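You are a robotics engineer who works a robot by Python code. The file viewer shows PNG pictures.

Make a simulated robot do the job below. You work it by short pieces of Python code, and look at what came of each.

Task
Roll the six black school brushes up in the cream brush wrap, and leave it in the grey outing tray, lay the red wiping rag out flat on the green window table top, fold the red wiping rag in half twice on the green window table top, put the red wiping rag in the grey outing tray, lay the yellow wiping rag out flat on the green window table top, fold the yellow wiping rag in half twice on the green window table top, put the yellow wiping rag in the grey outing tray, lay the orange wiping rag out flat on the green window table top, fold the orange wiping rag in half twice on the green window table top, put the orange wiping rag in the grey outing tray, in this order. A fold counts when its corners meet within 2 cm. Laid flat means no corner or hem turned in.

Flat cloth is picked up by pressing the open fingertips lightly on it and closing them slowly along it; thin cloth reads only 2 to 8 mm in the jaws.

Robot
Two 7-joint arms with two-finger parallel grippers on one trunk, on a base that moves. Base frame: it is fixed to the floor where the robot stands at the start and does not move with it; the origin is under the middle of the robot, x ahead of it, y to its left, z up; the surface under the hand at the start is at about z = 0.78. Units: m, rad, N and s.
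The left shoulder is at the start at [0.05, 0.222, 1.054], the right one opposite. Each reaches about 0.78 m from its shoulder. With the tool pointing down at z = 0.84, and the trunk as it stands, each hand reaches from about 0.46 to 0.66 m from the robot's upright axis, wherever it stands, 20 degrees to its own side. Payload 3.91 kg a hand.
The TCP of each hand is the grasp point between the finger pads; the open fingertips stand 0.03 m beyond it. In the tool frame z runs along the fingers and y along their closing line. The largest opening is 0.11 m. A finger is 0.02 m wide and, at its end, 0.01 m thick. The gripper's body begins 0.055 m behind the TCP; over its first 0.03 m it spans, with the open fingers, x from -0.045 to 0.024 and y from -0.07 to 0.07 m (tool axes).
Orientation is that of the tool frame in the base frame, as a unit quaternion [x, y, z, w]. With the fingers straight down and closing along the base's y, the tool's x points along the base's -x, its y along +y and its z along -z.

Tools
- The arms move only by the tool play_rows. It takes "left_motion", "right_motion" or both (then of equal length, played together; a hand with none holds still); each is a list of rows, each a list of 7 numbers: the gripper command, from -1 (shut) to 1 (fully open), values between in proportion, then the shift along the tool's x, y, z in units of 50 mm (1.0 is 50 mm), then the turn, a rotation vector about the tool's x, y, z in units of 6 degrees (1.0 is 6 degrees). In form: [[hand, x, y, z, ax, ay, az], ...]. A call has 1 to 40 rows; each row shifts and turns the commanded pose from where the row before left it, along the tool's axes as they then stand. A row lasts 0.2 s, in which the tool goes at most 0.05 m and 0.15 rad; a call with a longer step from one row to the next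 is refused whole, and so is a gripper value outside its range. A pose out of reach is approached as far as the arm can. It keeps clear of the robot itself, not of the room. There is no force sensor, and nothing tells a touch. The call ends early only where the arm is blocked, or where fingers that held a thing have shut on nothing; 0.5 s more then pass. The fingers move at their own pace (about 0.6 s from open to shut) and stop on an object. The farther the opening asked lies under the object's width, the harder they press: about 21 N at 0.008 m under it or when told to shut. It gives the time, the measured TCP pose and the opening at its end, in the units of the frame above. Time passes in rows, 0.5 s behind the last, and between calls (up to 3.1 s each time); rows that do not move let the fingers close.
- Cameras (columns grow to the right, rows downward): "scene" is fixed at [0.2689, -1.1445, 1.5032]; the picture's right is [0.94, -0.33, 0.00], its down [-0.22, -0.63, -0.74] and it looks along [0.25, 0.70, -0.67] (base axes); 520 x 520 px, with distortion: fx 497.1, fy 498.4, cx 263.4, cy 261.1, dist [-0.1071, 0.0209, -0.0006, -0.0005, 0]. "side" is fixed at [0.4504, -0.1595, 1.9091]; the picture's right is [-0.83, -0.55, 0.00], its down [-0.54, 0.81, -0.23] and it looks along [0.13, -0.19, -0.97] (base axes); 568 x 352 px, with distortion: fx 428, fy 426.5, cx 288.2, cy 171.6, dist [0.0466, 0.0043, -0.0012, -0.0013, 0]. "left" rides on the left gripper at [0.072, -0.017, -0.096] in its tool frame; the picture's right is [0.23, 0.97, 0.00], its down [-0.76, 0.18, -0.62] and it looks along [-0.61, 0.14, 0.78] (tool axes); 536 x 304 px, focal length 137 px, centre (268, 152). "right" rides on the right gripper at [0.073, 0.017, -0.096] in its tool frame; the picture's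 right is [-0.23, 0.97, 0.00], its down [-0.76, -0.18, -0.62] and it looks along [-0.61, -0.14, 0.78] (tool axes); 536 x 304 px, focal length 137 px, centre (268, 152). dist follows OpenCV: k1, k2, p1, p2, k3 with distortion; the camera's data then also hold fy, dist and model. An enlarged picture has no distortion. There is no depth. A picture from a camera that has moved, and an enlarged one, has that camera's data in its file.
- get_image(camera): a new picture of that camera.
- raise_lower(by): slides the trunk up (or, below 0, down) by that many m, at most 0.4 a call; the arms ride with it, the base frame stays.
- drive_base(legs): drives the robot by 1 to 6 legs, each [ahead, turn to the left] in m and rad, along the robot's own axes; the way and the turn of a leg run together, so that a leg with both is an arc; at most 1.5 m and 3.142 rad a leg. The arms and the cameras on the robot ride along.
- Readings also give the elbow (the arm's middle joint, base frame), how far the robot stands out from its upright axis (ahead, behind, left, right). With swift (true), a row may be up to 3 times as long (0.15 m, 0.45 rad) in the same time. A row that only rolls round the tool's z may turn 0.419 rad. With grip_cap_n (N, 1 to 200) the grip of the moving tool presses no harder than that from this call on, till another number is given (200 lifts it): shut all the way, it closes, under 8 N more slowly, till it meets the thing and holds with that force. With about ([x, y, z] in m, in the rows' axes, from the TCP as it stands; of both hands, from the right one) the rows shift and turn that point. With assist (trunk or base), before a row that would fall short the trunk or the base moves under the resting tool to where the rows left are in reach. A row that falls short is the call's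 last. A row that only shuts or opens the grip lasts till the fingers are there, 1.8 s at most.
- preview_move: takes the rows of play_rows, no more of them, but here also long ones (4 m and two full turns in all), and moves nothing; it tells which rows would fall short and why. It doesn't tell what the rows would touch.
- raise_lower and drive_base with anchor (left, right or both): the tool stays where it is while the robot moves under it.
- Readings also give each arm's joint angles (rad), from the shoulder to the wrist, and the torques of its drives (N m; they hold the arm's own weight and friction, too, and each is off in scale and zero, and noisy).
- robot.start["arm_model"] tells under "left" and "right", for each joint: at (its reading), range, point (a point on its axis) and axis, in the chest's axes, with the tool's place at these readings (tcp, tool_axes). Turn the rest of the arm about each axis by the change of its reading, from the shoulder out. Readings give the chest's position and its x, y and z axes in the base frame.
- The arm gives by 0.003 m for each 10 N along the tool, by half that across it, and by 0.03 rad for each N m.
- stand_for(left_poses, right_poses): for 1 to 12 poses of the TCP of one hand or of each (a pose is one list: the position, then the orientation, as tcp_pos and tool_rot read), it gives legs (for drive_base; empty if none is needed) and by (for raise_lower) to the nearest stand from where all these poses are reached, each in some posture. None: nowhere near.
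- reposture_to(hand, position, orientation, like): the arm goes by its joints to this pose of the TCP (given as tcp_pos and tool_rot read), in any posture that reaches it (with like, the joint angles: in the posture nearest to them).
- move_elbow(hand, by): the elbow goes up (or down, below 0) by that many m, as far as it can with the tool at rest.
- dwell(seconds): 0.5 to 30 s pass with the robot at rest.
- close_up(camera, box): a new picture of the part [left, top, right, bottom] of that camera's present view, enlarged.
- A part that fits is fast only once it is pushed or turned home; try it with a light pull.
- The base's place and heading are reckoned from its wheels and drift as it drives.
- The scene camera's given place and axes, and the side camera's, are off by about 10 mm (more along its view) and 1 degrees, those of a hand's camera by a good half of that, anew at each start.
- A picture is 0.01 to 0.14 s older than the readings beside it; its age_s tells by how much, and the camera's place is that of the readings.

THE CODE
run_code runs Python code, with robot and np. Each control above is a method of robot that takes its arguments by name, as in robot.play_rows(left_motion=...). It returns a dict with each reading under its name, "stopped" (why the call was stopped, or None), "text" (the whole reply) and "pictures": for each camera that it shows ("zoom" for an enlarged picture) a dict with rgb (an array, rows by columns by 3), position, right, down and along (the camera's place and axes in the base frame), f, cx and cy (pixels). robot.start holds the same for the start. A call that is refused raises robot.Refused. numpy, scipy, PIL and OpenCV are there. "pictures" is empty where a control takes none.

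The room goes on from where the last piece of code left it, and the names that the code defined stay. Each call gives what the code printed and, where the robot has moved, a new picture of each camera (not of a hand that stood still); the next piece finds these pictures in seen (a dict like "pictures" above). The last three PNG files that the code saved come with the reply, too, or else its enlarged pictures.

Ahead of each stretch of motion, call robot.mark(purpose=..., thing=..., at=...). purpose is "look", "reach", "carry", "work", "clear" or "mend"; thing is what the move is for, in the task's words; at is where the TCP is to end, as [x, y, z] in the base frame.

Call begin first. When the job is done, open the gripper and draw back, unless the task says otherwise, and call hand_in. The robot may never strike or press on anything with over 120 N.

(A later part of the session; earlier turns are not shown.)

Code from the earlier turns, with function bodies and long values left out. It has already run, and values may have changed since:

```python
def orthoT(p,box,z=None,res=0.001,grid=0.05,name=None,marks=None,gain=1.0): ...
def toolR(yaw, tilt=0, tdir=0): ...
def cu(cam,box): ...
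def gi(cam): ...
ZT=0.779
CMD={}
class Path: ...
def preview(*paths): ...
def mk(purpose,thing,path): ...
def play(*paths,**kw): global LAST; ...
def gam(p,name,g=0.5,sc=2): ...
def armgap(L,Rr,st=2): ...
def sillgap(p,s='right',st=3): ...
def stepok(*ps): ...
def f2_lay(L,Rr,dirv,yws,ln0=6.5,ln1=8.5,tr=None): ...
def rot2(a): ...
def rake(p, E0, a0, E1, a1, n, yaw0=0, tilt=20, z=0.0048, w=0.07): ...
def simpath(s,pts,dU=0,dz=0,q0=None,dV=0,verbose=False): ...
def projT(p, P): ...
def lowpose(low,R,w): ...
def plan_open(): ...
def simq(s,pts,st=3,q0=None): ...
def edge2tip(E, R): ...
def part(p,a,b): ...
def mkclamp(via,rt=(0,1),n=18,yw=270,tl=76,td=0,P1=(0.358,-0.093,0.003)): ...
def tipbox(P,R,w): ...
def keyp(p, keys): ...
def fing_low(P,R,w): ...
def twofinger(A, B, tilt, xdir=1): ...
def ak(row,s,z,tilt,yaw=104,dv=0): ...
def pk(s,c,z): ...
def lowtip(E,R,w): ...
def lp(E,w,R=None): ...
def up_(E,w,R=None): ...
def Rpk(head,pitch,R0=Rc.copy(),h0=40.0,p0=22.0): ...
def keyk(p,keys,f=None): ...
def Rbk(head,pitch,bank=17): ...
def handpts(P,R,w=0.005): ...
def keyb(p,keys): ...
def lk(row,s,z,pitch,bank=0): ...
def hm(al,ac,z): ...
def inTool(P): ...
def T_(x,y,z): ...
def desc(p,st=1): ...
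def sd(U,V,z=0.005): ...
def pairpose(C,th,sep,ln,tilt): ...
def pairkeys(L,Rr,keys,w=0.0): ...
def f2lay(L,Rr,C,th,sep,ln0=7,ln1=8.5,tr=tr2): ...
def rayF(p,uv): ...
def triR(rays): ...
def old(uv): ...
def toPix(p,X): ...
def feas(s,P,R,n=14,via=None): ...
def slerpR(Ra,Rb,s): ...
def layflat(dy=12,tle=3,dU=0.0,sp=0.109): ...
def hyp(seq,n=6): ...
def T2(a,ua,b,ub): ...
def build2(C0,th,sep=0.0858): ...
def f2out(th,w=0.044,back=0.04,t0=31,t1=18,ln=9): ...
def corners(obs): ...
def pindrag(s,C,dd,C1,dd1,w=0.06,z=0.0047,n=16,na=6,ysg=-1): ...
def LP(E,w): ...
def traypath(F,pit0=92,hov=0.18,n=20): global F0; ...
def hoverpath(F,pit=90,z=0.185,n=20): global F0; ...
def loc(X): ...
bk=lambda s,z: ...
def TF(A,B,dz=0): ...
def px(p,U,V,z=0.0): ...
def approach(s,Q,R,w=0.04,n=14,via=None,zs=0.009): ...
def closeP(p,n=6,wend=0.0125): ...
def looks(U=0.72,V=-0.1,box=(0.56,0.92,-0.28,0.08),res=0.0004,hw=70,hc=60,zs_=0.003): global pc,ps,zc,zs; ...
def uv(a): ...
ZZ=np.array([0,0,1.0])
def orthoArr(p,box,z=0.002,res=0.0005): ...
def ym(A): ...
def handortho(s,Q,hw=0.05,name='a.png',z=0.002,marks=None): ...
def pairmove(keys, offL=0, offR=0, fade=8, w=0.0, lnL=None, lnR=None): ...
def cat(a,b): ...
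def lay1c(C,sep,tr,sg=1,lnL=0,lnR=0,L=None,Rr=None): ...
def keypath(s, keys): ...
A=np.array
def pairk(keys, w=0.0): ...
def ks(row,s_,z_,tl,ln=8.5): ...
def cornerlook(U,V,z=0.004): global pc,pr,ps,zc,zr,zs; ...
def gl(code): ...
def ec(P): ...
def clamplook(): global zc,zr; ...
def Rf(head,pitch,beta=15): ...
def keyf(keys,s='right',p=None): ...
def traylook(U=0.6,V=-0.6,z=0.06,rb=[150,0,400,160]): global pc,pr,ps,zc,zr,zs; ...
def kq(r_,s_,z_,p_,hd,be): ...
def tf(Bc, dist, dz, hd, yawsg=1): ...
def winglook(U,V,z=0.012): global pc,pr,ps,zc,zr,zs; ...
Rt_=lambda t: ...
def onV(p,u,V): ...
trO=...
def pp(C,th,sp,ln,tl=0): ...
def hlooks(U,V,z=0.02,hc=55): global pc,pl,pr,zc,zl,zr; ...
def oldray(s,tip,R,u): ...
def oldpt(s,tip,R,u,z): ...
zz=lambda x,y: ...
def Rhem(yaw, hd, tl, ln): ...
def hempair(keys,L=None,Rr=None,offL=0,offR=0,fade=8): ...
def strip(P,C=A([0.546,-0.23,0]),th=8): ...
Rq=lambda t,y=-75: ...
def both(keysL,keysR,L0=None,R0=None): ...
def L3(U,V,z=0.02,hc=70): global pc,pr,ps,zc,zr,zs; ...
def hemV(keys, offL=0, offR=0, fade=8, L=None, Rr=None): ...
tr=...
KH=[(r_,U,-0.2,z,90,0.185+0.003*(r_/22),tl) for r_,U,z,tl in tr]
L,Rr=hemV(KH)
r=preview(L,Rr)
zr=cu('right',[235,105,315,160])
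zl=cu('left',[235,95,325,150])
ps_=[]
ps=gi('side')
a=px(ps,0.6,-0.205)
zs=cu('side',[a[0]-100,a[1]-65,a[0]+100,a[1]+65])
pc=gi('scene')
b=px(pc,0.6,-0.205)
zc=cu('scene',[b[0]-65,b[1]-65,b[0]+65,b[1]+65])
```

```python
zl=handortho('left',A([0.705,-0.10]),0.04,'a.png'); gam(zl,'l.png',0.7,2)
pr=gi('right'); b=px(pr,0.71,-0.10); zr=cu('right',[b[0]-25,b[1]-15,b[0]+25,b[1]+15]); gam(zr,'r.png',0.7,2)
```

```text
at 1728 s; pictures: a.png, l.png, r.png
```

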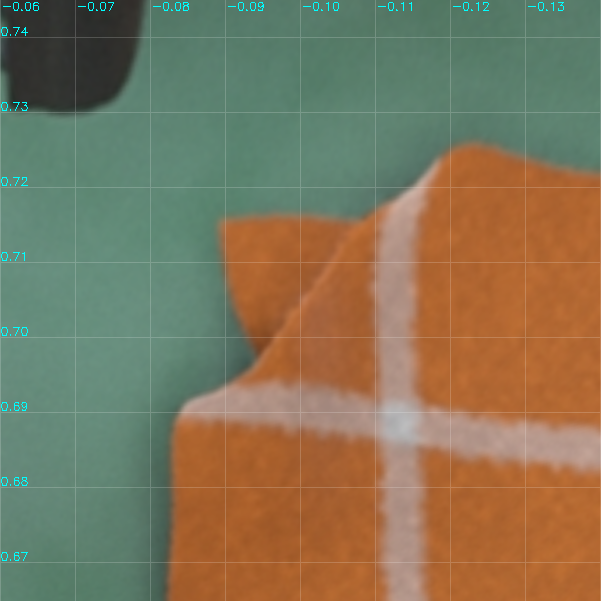

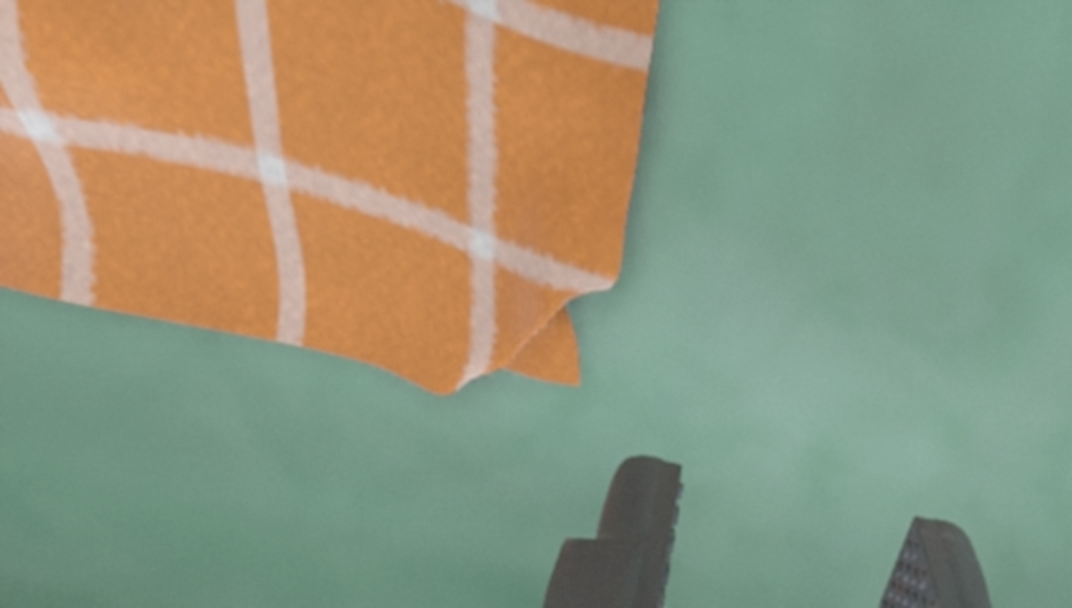

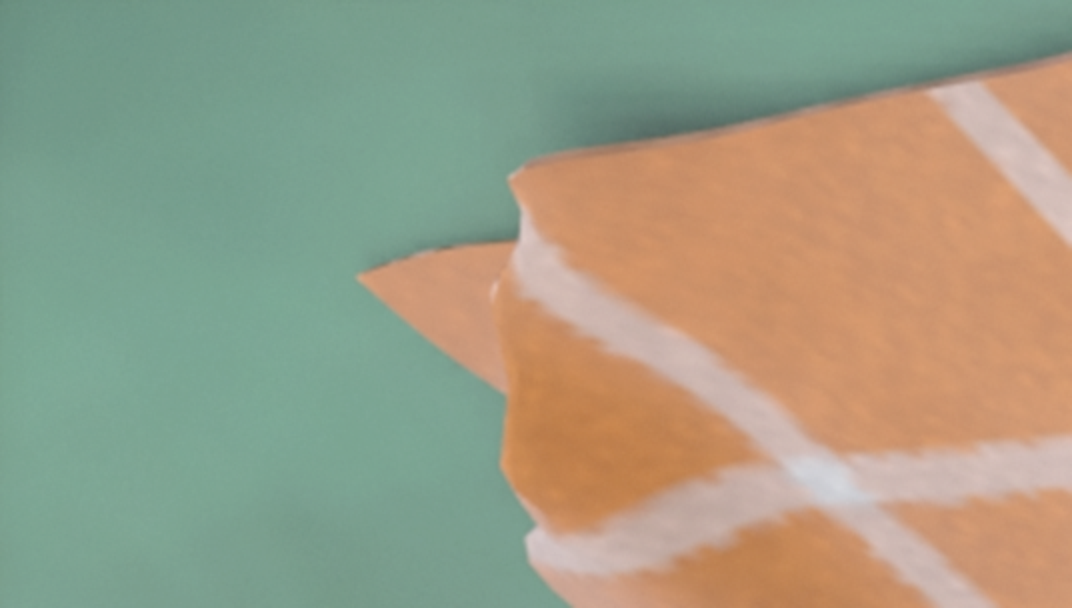

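```python
PL=A([0.7145,-0.0905,0]); PR=A([0.504,-0.313,0]); RL=toolR(160); RR=toolR(-10)
L=Path('left').to(PL+ZZ*0.03,RL,0.0,n=8).wait(3).add(PL+ZZ*0.016,RL,0).add(PL+ZZ*0.006,RL,0).add(PL+ZZ*0.0003,RL,0).wait(1)
Rr=Path('right').to(PR+ZZ*0.03,RR,0.0,n=11).add(PR+ZZ*0.016,RR,0).add(PR+ZZ*0.006,RR,0).add(PR+ZZ*0.0005,RR,0).wait(1)
L.to(PL+uv(50)*0.021+ZZ*0.0003,RL,0,n=7); Rr.to(PR+uv(-125)*0.006+ZZ*0.0005,RR,0,n=7)
print(len(L.pts),len(Rr.pts),stepok(L),stepok(Rr)); armgap(L,Rr,4); r=preview(L,Rr)
def flatlook(box=(0.44,0.76,-0.37,-0.05),name='a.png'):
    global zs,ps
    ps=gi('side'); a=px(ps,(box[0]+box[1])/2,(box[2]+box[3])/2); zs=cu('side',[a[0]-100,a[1]-65,a[0]+100,a[1]+65]); orthoT(zs,box,z=ZT+0.002,res=0.00035,grid=0.02,name=name,gain=1.3)
if 'short' not in r['text']:
    mk('work','orange wiping rag',L); play(L,Rr); flatlook(); zl=handortho('left',A([0.715,-0.09]),0.04,'b.png')
```

```text
max step 0.056 0.014
max step 0.021 0.025
23 23 True True
(0, 188, (0.16)) (4, 156, (0.14)) (8, 148, (0.11)) (12, 167, (0.13)) (16, 169, (0.11)) (20, 187, (0.11)) (22, 193, (0.11))
[ 1.71  0.26 -2.09  1.01  1.96 -1.24  0.3 ] [ 1.74  0.64 -1.96  2.14 -1.6   1.26  1.65]
22 rows: every row is in reach
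left tip [ 0.7274 -0.0757  0.0022] err mm [-0.6 -1.2  1.9] rot err [-0.1 -0.1  0.1] w 0.0 q [ 1.71  0.26 -2.08  1.01  1.96 -1.25  0.31] tq [12.11, 0.25, 3.02, -1.95]
right tip [ 0.5018 -0.3176  0.0027] err mm [1.2 0.3 2.2] rot err [ 0.3 -0.3  0.1] w 0.0 q [ 1.76  0.64 -1.97  2.14 -1.6   1.24  1.65] tq [8.29, 0.48, 2.29, 0.72]
at 1733 s; pictures: scene, right, left, side, a.png, b.png
```

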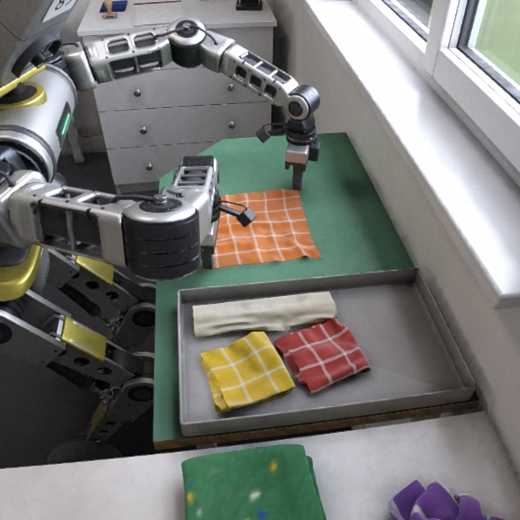

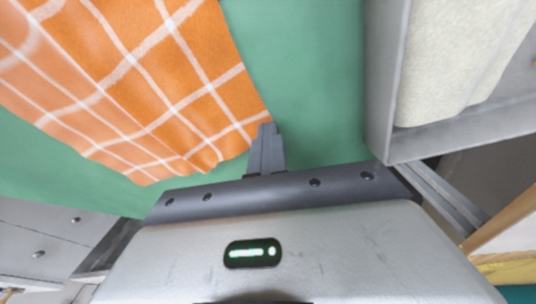

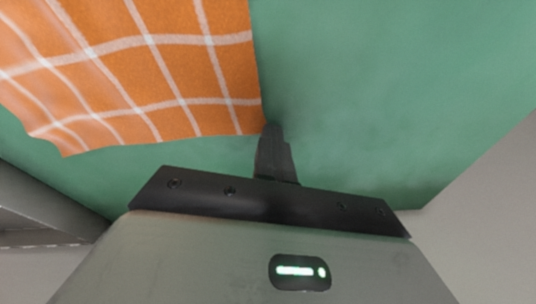

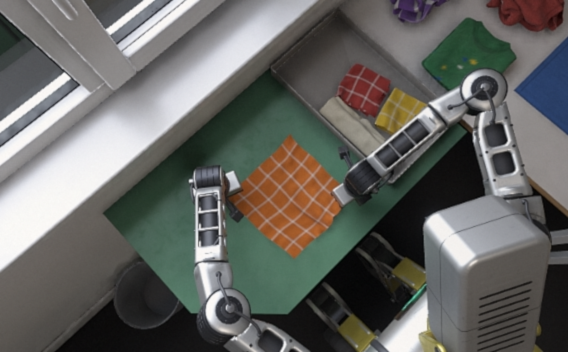

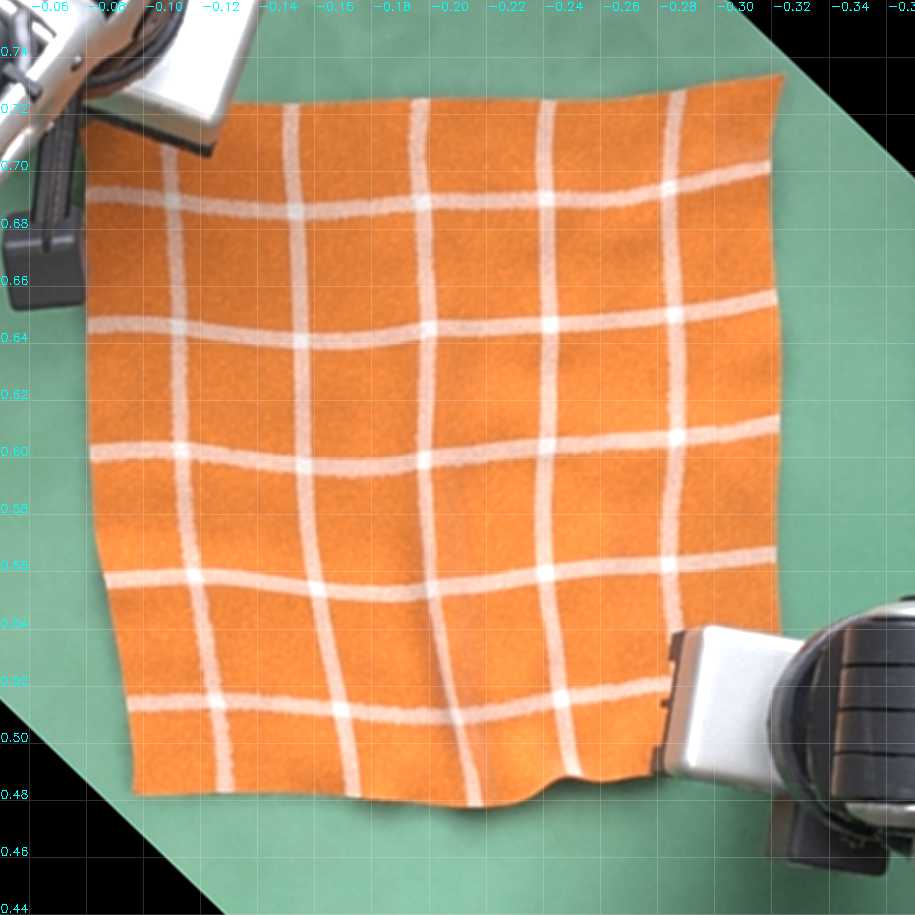

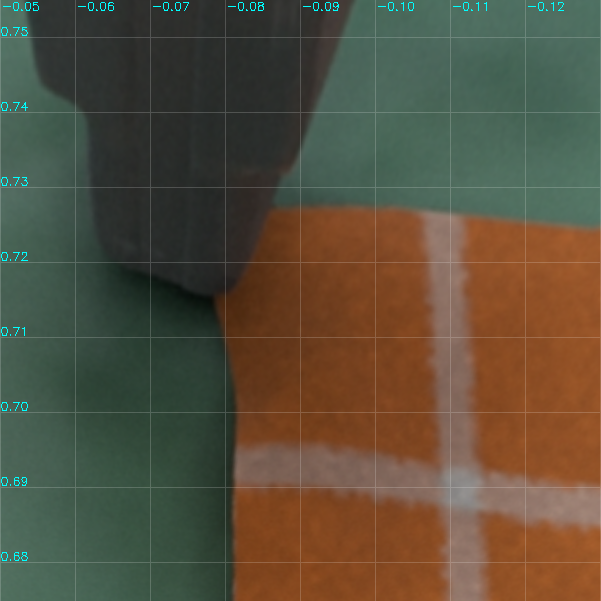

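```python
PL=A([0.495,-0.110,0]); RL=toolR(185); P,R,_=CMD['left']
L=Path('left').add(P+ZZ*0.008,R,0).add(P+ZZ*0.024,R,0)
L.to(PL+ZZ*0.028,RL,0.0,n=12,via=[A([0.62,-0.088,0.055])]).add(PL+ZZ*0.014,RL,0).add(PL+ZZ*0.005,RL,0).add(PL+ZZ*0.0003,RL,0).wait(1)
L.to(PL+uv(92)*0.016+ZZ*0.0003,RL,0,n=7)
print(stepok(L)); armgap(L,Path('right'),4); r=preview(L)
if 'short' not in r['text']:
    mk('work','orange wiping rag',L); play(L); flatlook()
    pc=gi('scene'); b=px(pc,0.6,-0.205); zc=cu('scene',[b[0]-65,b[1]-65,b[0]+65,b[1]+65]); gam(zc,'sc.png',0.8,2); gam(gi('left'),'l.png',0.8,2)
```

```text
max step 0.036 0.026
True
(0, 193, (0.11)) (4, 176, (0.12)) (8, 116, (0.13)) (12, 81, (0.12)) (16, 75, (0.09)) (20, 78, (0.14)) (24, 89, (0.14)) (25, 91, (0.14))
[ 2.02  0.48 -2.27  2.15  1.68 -0.97  1.58] [ 1.76  0.63 -1.98  2.13 -1.6   1.24  1.65]
25 rows: every row is in reach
left tip [ 0.494  -0.0968  0.0025] err mm [-0.4 -2.8  2.2] rot err [-0.3 -0.   0.3] w 0.0 q [ 2.    0.5  -2.23  2.15  1.67 -1.    1.59] tq [8.07, 0.0, 1.89, -0.23]
at 1738 s; pictures: scene, left, side, a.png, sc.png, l.png
```

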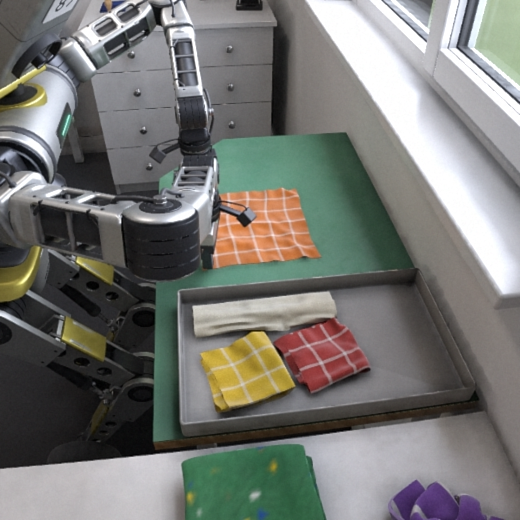

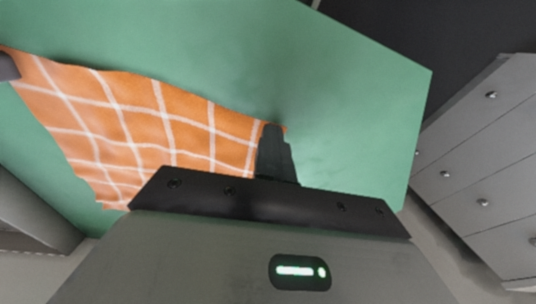

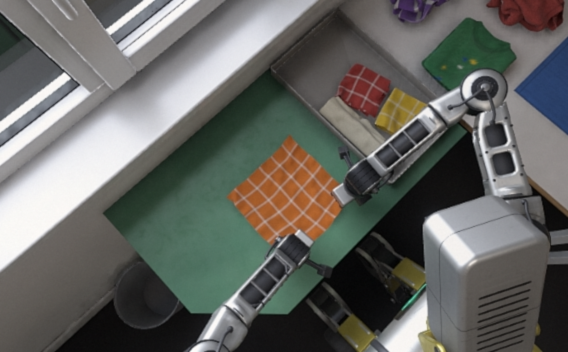

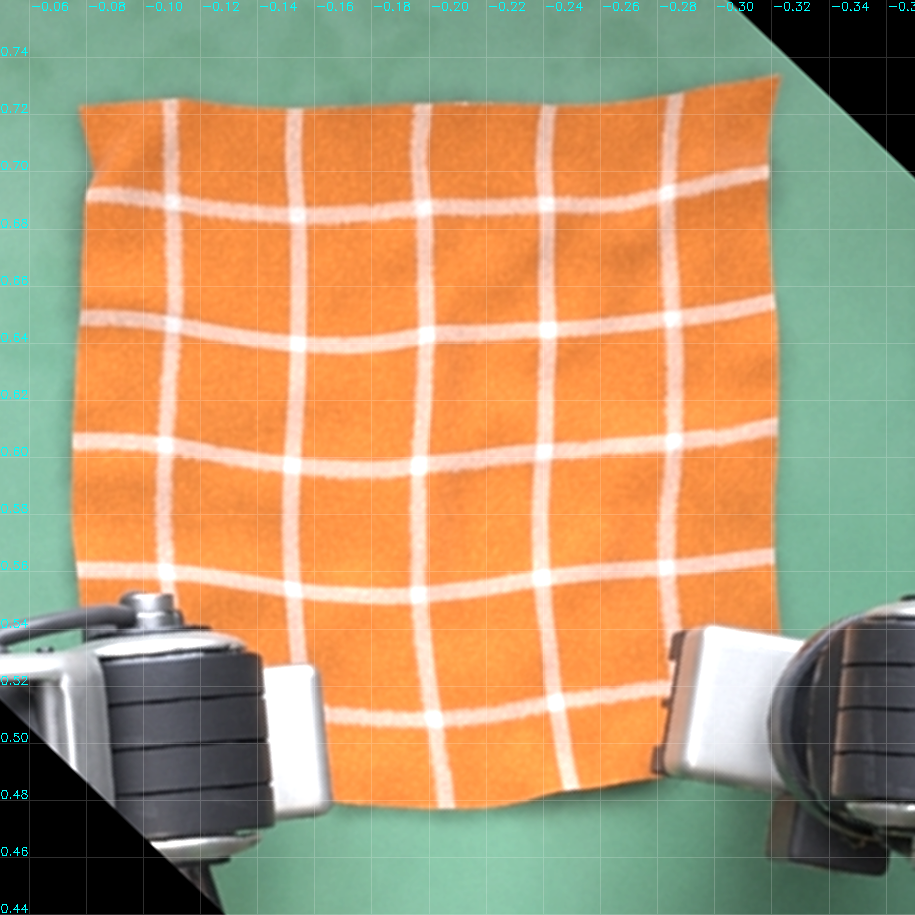

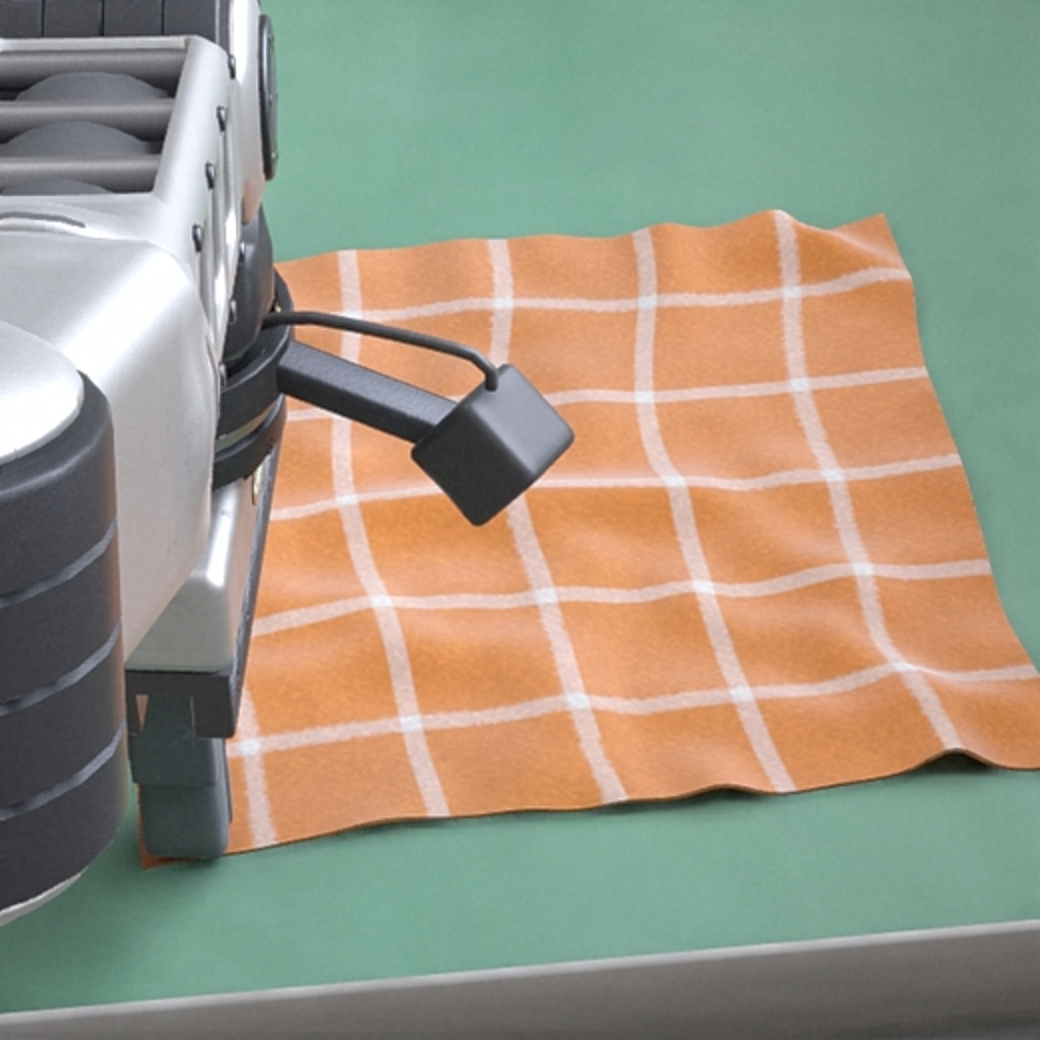

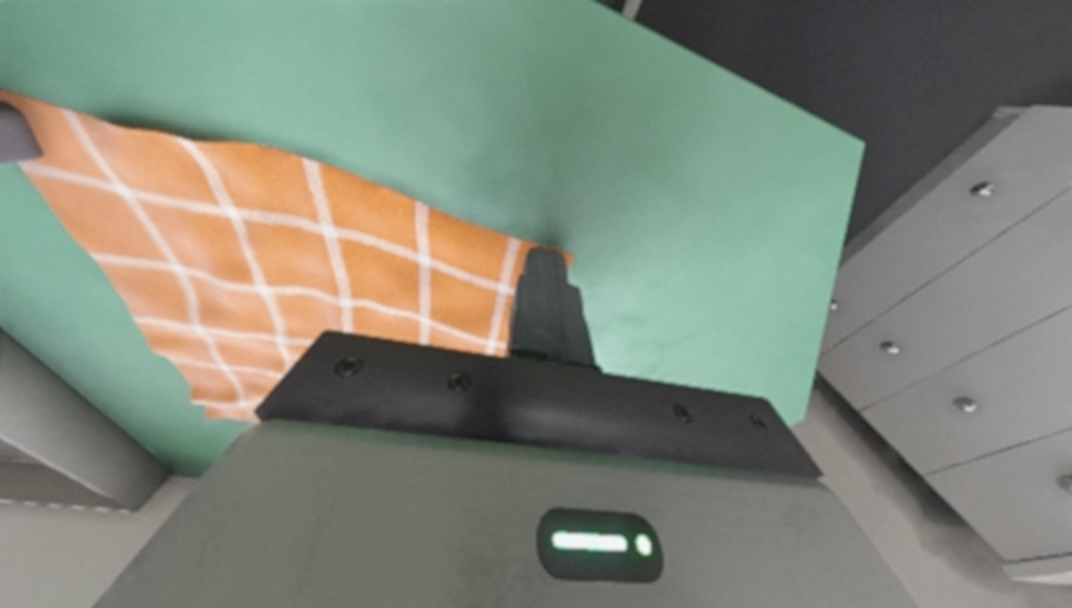

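```python
P,R,_=CMD['left']; L=Path('left').add(P+ZZ*0.008,R,0).add(P+ZZ*0.024,R,0).add(P+A([-0.002,0,0.04]),R,0.012)
L.to(A([0.503,-0.2068,0.035]),toolR(182),0.04,n=15,via=[A([0.492,-0.11,0.06]),A([0.495,-0.15,0.055])])
P,R,_=CMD['right']; Rr=Path('right').add(P+ZZ*0.008,R,0).add(P+ZZ*0.024,R,0).add(P+A([0.008,0,0.04]),R,0.012)
Rr.to(A([0.697,-0.2009,0.035]),toolR(2),0.04,n=15,via=[A([0.62,-0.31,0.06]),A([0.68,-0.25,0.05])])
print(stepok(L),stepok(Rr)); armgap(L,Rr,2); r=preview(L,Rr)
if 'short' not in r['text']:
    mk('reach','orange wiping rag',Rr); play(part(L,0,10),part(Rr,0,10)); flatlook(); plA=gi('left'); prA=gi('right')
    orthoT(plA,(0.44,0.60,-0.37,-0.05),z=ZT+0.002,res=0.00035,grid=0.02,name='b.png',gain=1.1)
    L9,R9=L,Rr
```

```text
max step 0.003 0.016
max step 0.014 0.021
True True
(0, 91, (0.14)) (2, 91, (0.11)) (4, 91, (0.13)) (6, 77, (0.13)) (8, 61, (0.14)) (10, 67, (0.19)) (12, 75, (0.18)) (14, 80, (0.13)) (16, 77, (0.26)) (18, 60, (0.25))
[ 1.99  0.17 -2.05  1.9   1.87 -1.08  1.59] [ 1.66  0.02 -1.83  0.94 -1.35  1.42  0.86]
18 rows: every row is in reach
left tip [ 0.4938 -0.1354  0.0514] err mm [-0.7 -0.8 -1.2] rot err [0.1 0.  0.2] w 0.0239 q [ 2.07  0.41 -2.1   2.1   1.85 -1.09  1.57] tq [9.59, 0.18, 4.68, -1.6]
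right tip [ 0.5929 -0.3008  0.0495] err mm [-0.2 -1.4 -1.1] rot err [-0.2  0.1 -0. ] w 0.0239 q [ 1.8   0.51 -1.87  1.75 -1.4   1.35  1.28] tq [13.07, 0.53, 6.18, -0.25]
at 1740 s; pictures: scene, right, left, side, a.png, b.png
```

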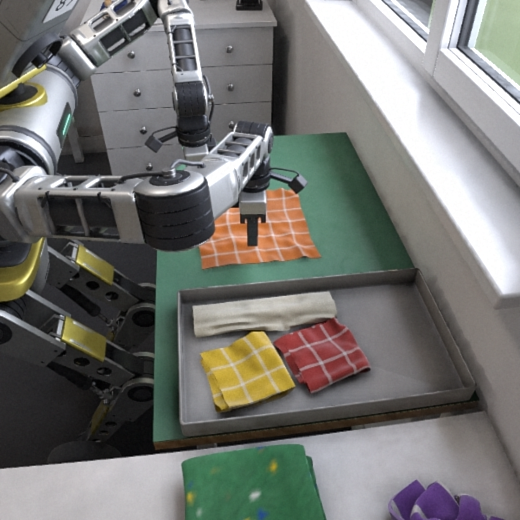

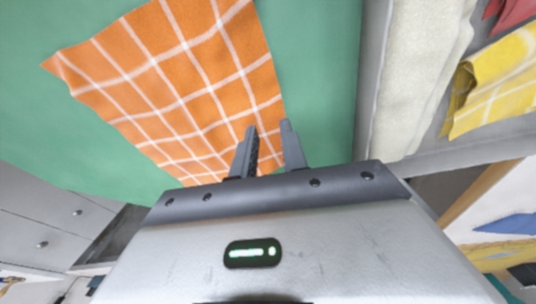

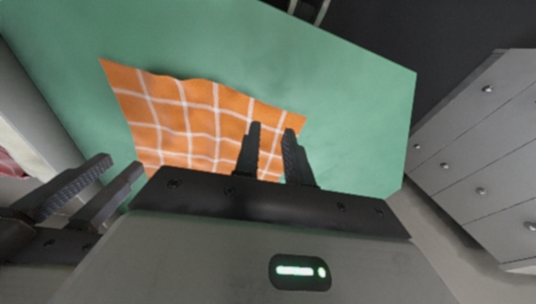

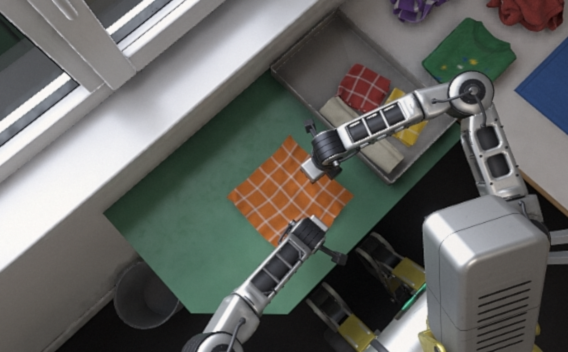

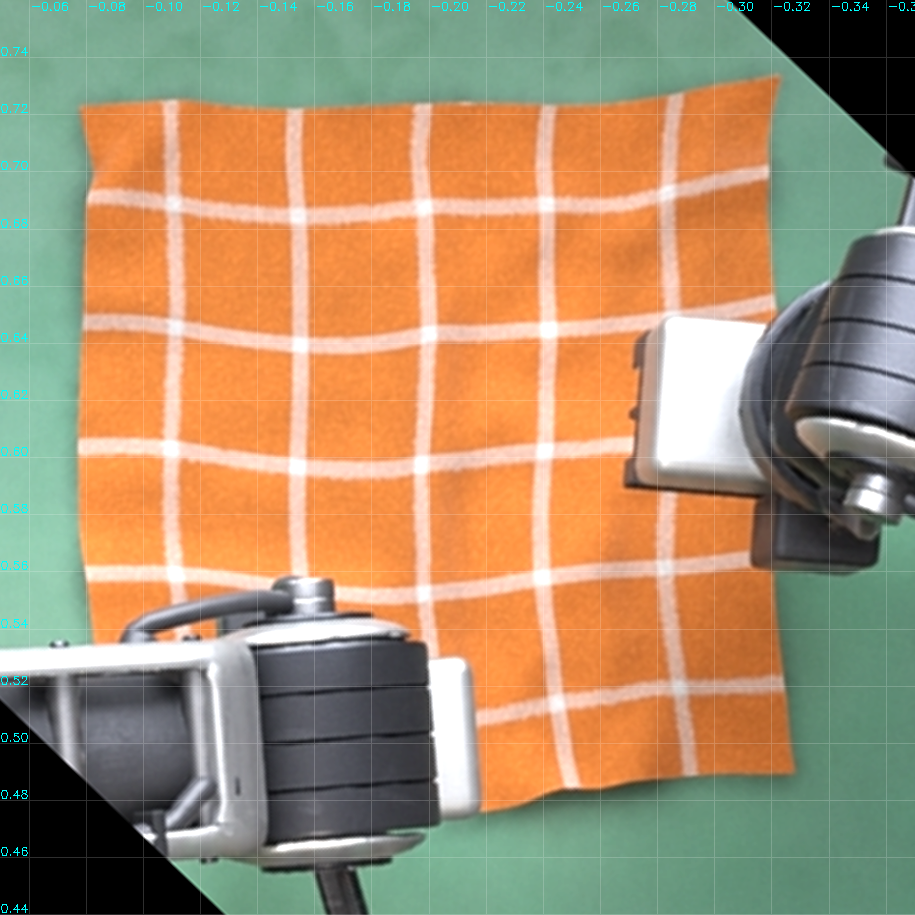

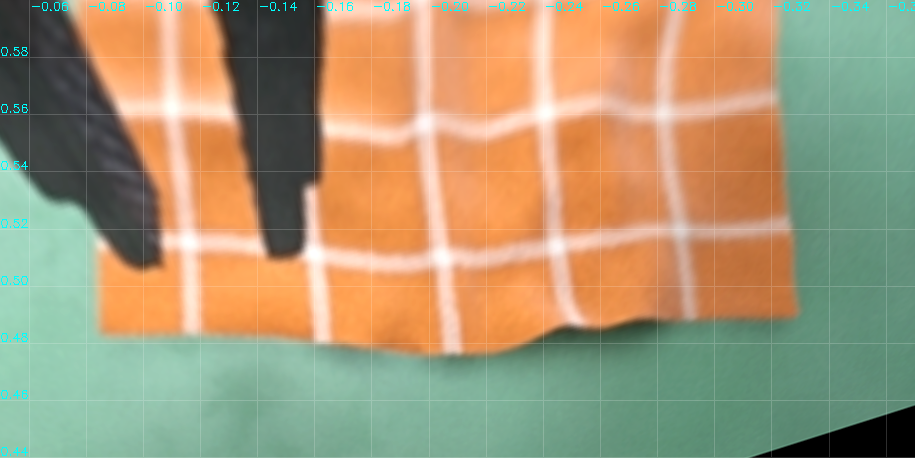

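```python
FLAT=dict(Fi=A([0.7226,-0.078]),Fo=A([0.7338,-0.3227]),No=A([0.4895,-0.3283]),Ni=A([0.4838,-0.0842]))
C1=A([0.6073,-0.1994,0]); th1=2.0; sp1=0.192
PL,RL,PR,RR=pp(C1+ZZ*0.03,th1,sp1,0)
L=Path('left').to(PL,RL,0.04,n=14,via=[A([0.55,-0.105,0.05])]); Rr=Path('right').to(PR,RR,0.04,n=14,via=[A([0.603,-0.305,0.045])])
print(stepok(L),stepok(Rr)); armgap(L,Rr,2); r=preview(L,Rr)
print(trO)
if 'short' not in r['text']:
    mk('reach','orange wiping rag',Rr); play(L,Rr)
    zl=handortho('left',PL,0.04,'a.png',marks=[PL[:2]]); zr=handortho('right',PR,0.04,'b.png',marks=[PR[:2]]); flatlook(name='c.png')
```

```text
max step 0.114 0.011
max step 0.103 0.003
True True
(0, 60, (0.14)) (2, 77, (0.14)) (4, 84, (0.14)) (6, 92, (0.13)) (8, 94, (0.13)) (10, 92, (0.12)) (12, 94, (0.12)) (14, 96, (0.16))
[ 1.85  0.47 -2.02  1.7   1.79 -1.23 -0.4 ] [ 1.81  0.45 -1.96  1.66 -1.37  1.27  2.68]
14 rows: every row is in reach
[(0, 0.139, 0), (0.003, 0.131, 0), (0.011, 0.122, 0), (0.024, 0.115, 1), (0.039, 0.11, 2), (0.055, 0.104, 4), (0.07, 0.097, 6), (0.085, 0.088, 8), (0.099, 0.077, 11), (0.112, 0.066, 14), (0.124, 0.055, 17), (0.135, 0.043, 20), (0.146, 0.031, 22), (0.156, 0.02, 24), (0.163, 0.013, 25), (0.167, 0.011, 25)]
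left tip [ 0.6034 -0.1038  0.0287] err mm [-0.6 -0.3 -1.3] rot err [-0.1  0.2 -0.1] w 0.0409 q [ 1.85  0.47 -2.02  1.7   1.79 -1.23 -0.4 ] tq [12.56, -0.11, 5.05, -0.76]
right tip [ 0.6109 -0.2965  0.0283] err mm [ 0.2 -1.1 -1.7] rot err [-0.1  0.1  0.2] w 0.0391 q [ 1.8   0.45 -1.96  1.66 -1.38  1.28  2.68] tq [13.89, 0.83, 6.25, -0.5]
at 1744 s; pictures: scene, right, left, side, a.png, b.png, c.png
```

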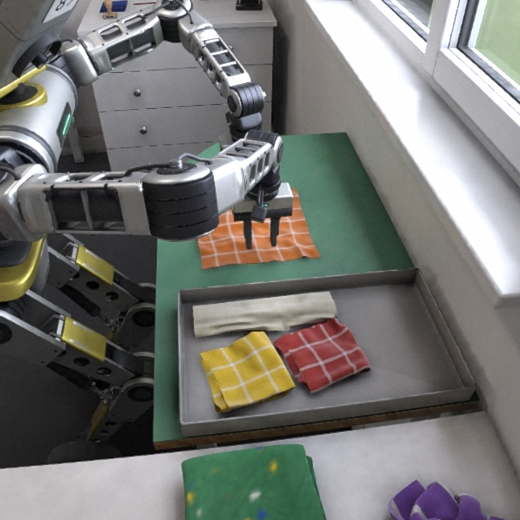

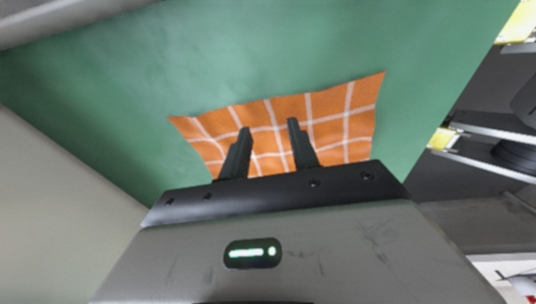

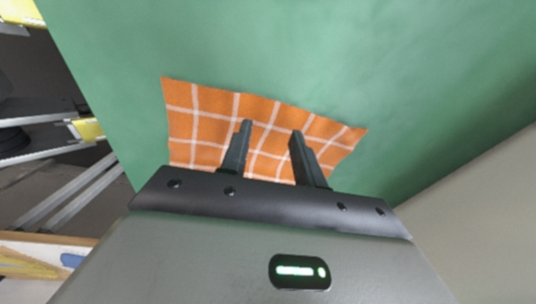

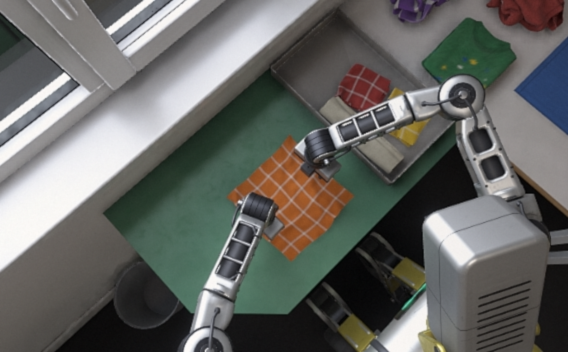

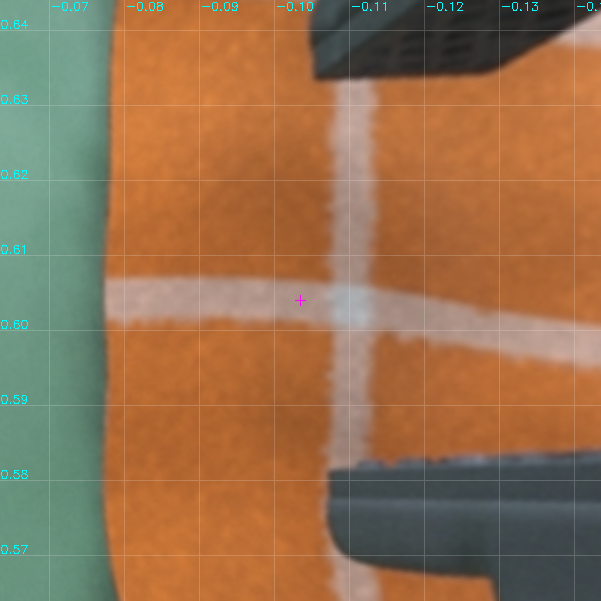

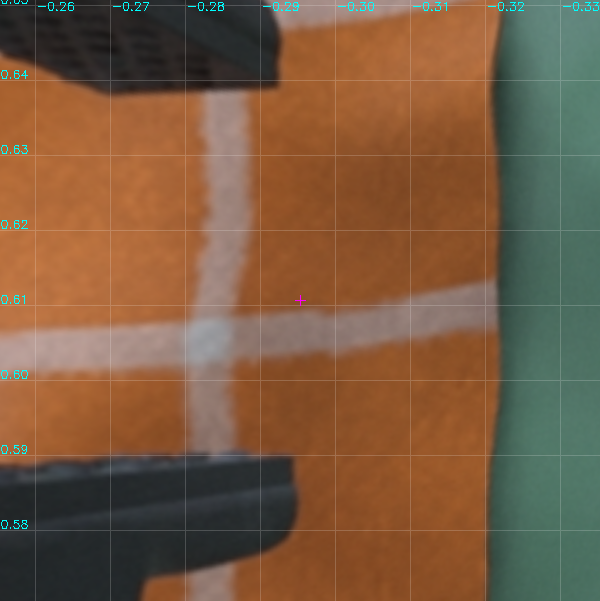

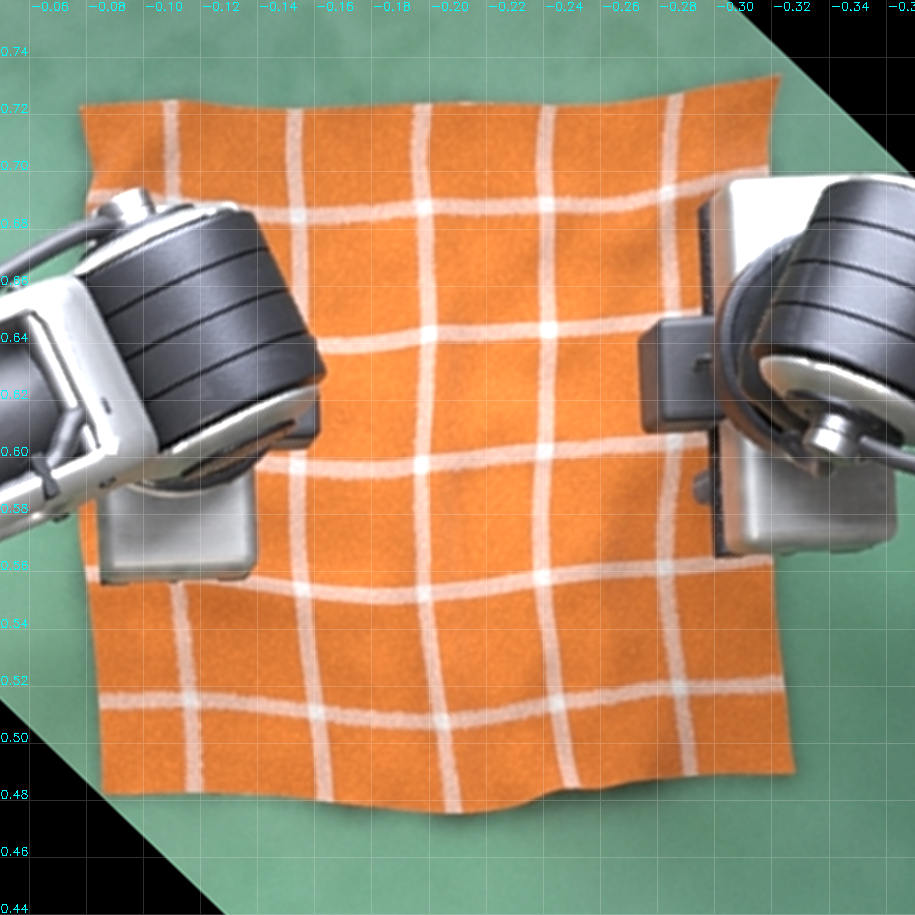

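```python
QL=A([PL[0]+0.0008,PL[1],0]); QR=A([PR[0]-0.001,PR[1]+0.0005,0]); out=[]
for s,Q,R in (('left',QL,RL),('right',QR,RR)):
    p=Path(s).add(Q+ZZ*0.017,R,0.04).add(Q+ZZ*0.007,R,0.04).add(Q+ZZ*0.0002,R,0.04).wait(1); closeP(p,7); out.append(p)
mk('reach','orange wiping rag',out[1]); play(*out); flatlook()
zl=cu('left',[200,80,340,160]); gam(zl,'l.png',0.7,2); zr=cu('right',[200,80,340,160]); gam(zr,'r.png',0.7,2)
```

```text
left tip [ 0.6048 -0.1044  0.0024] err mm [ 0.1 -1.   2.2] rot err [-0.3 -0.4 -0.1] w 0.0037 q [ 1.79  0.46 -2.04  1.69  1.74 -1.18 -0.39] tq [8.89, 0.08, 2.92, -0.27]
right tip [ 0.6092 -0.2958  0.0026] err mm [-0.5 -1.   2.4] rot err [-0.  -0.4  0.2] w 0.0043 q [ 1.77  0.44 -2.01  1.66 -1.42  1.21  2.69] tq [10.95, 0.54, 3.5, -0.49]
at 1753 s; pictures: scene, right, left, side, a.png, l.png, r.png
```

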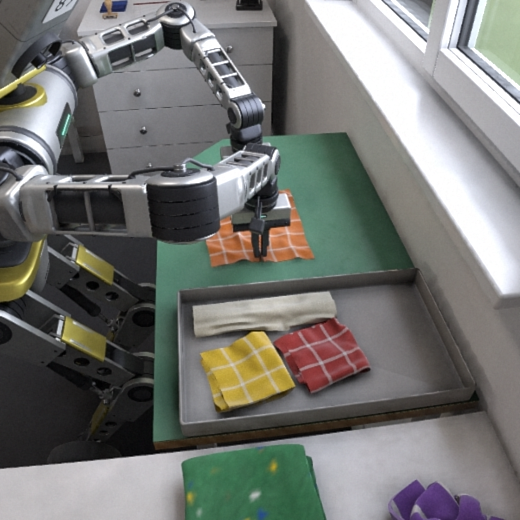

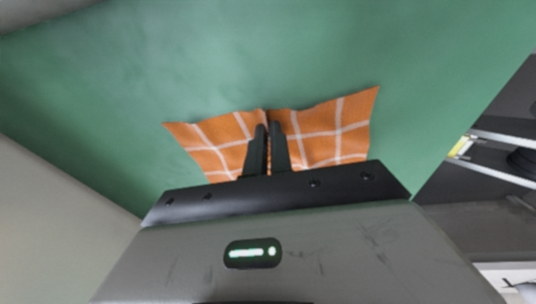

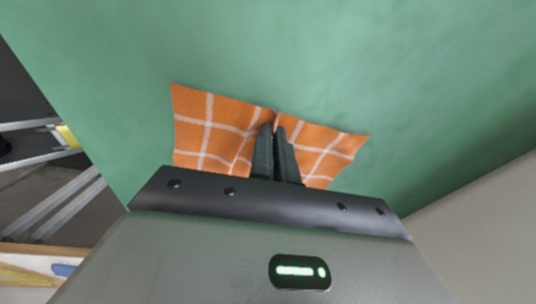

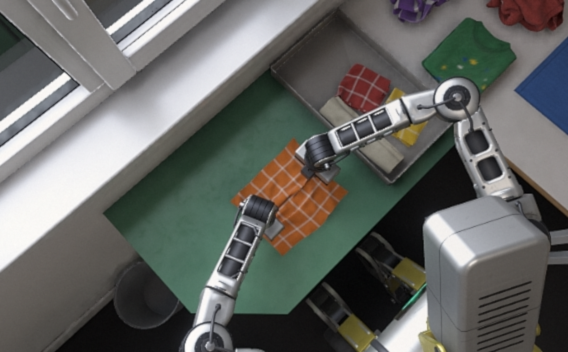

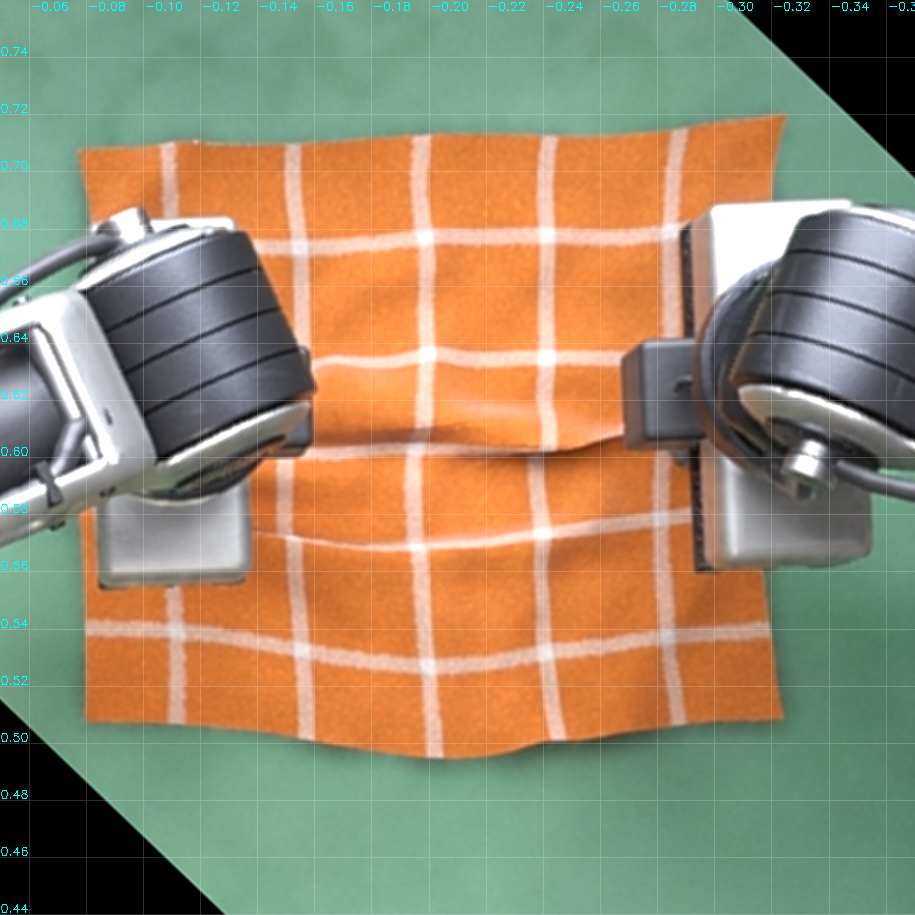

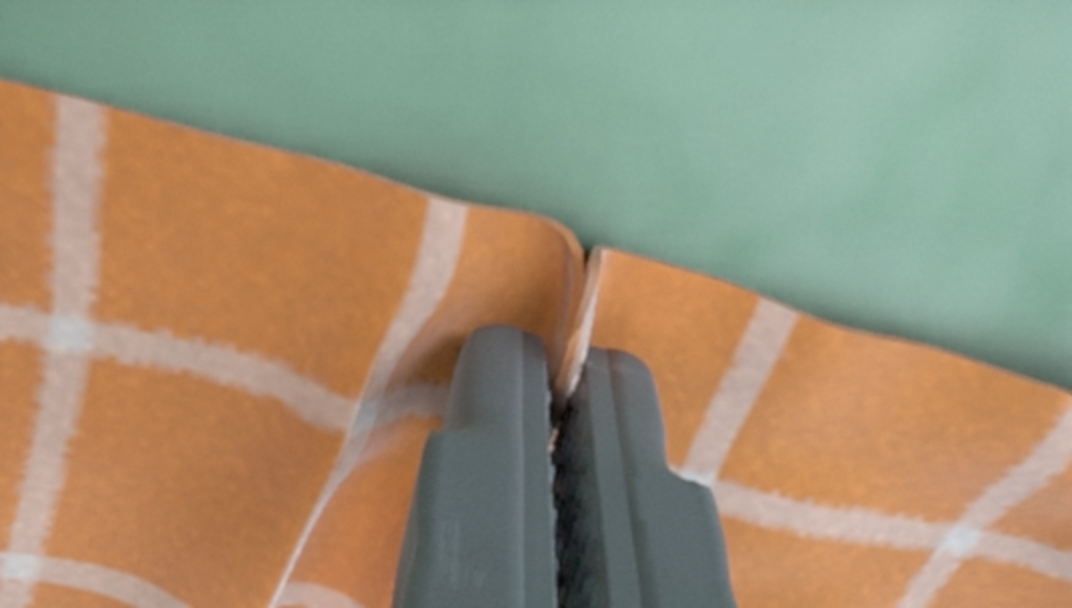

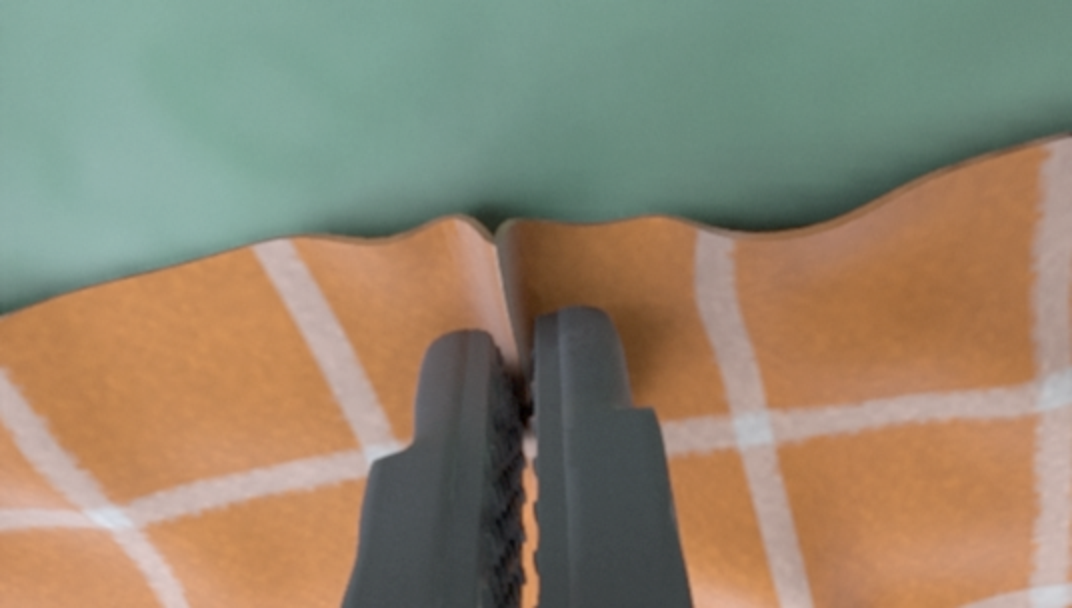

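```python
zl=handortho('left',QL,0.05,'a.png',marks=[QL[:2]],z=0.003); zr=handortho('right',QR,0.05,'b.png',marks=[QR[:2]],z=0.003)
pc=gi('scene'); b=px(pc,0.61,-0.3); zc=cu('scene',[b[0]-30,b[1]-35,b[0]+30,b[1]+25]); gam(zc,'sc.png',0.8,2)
```

```text
at 1753 s; pictures: a.png, b.png, sc.png
```

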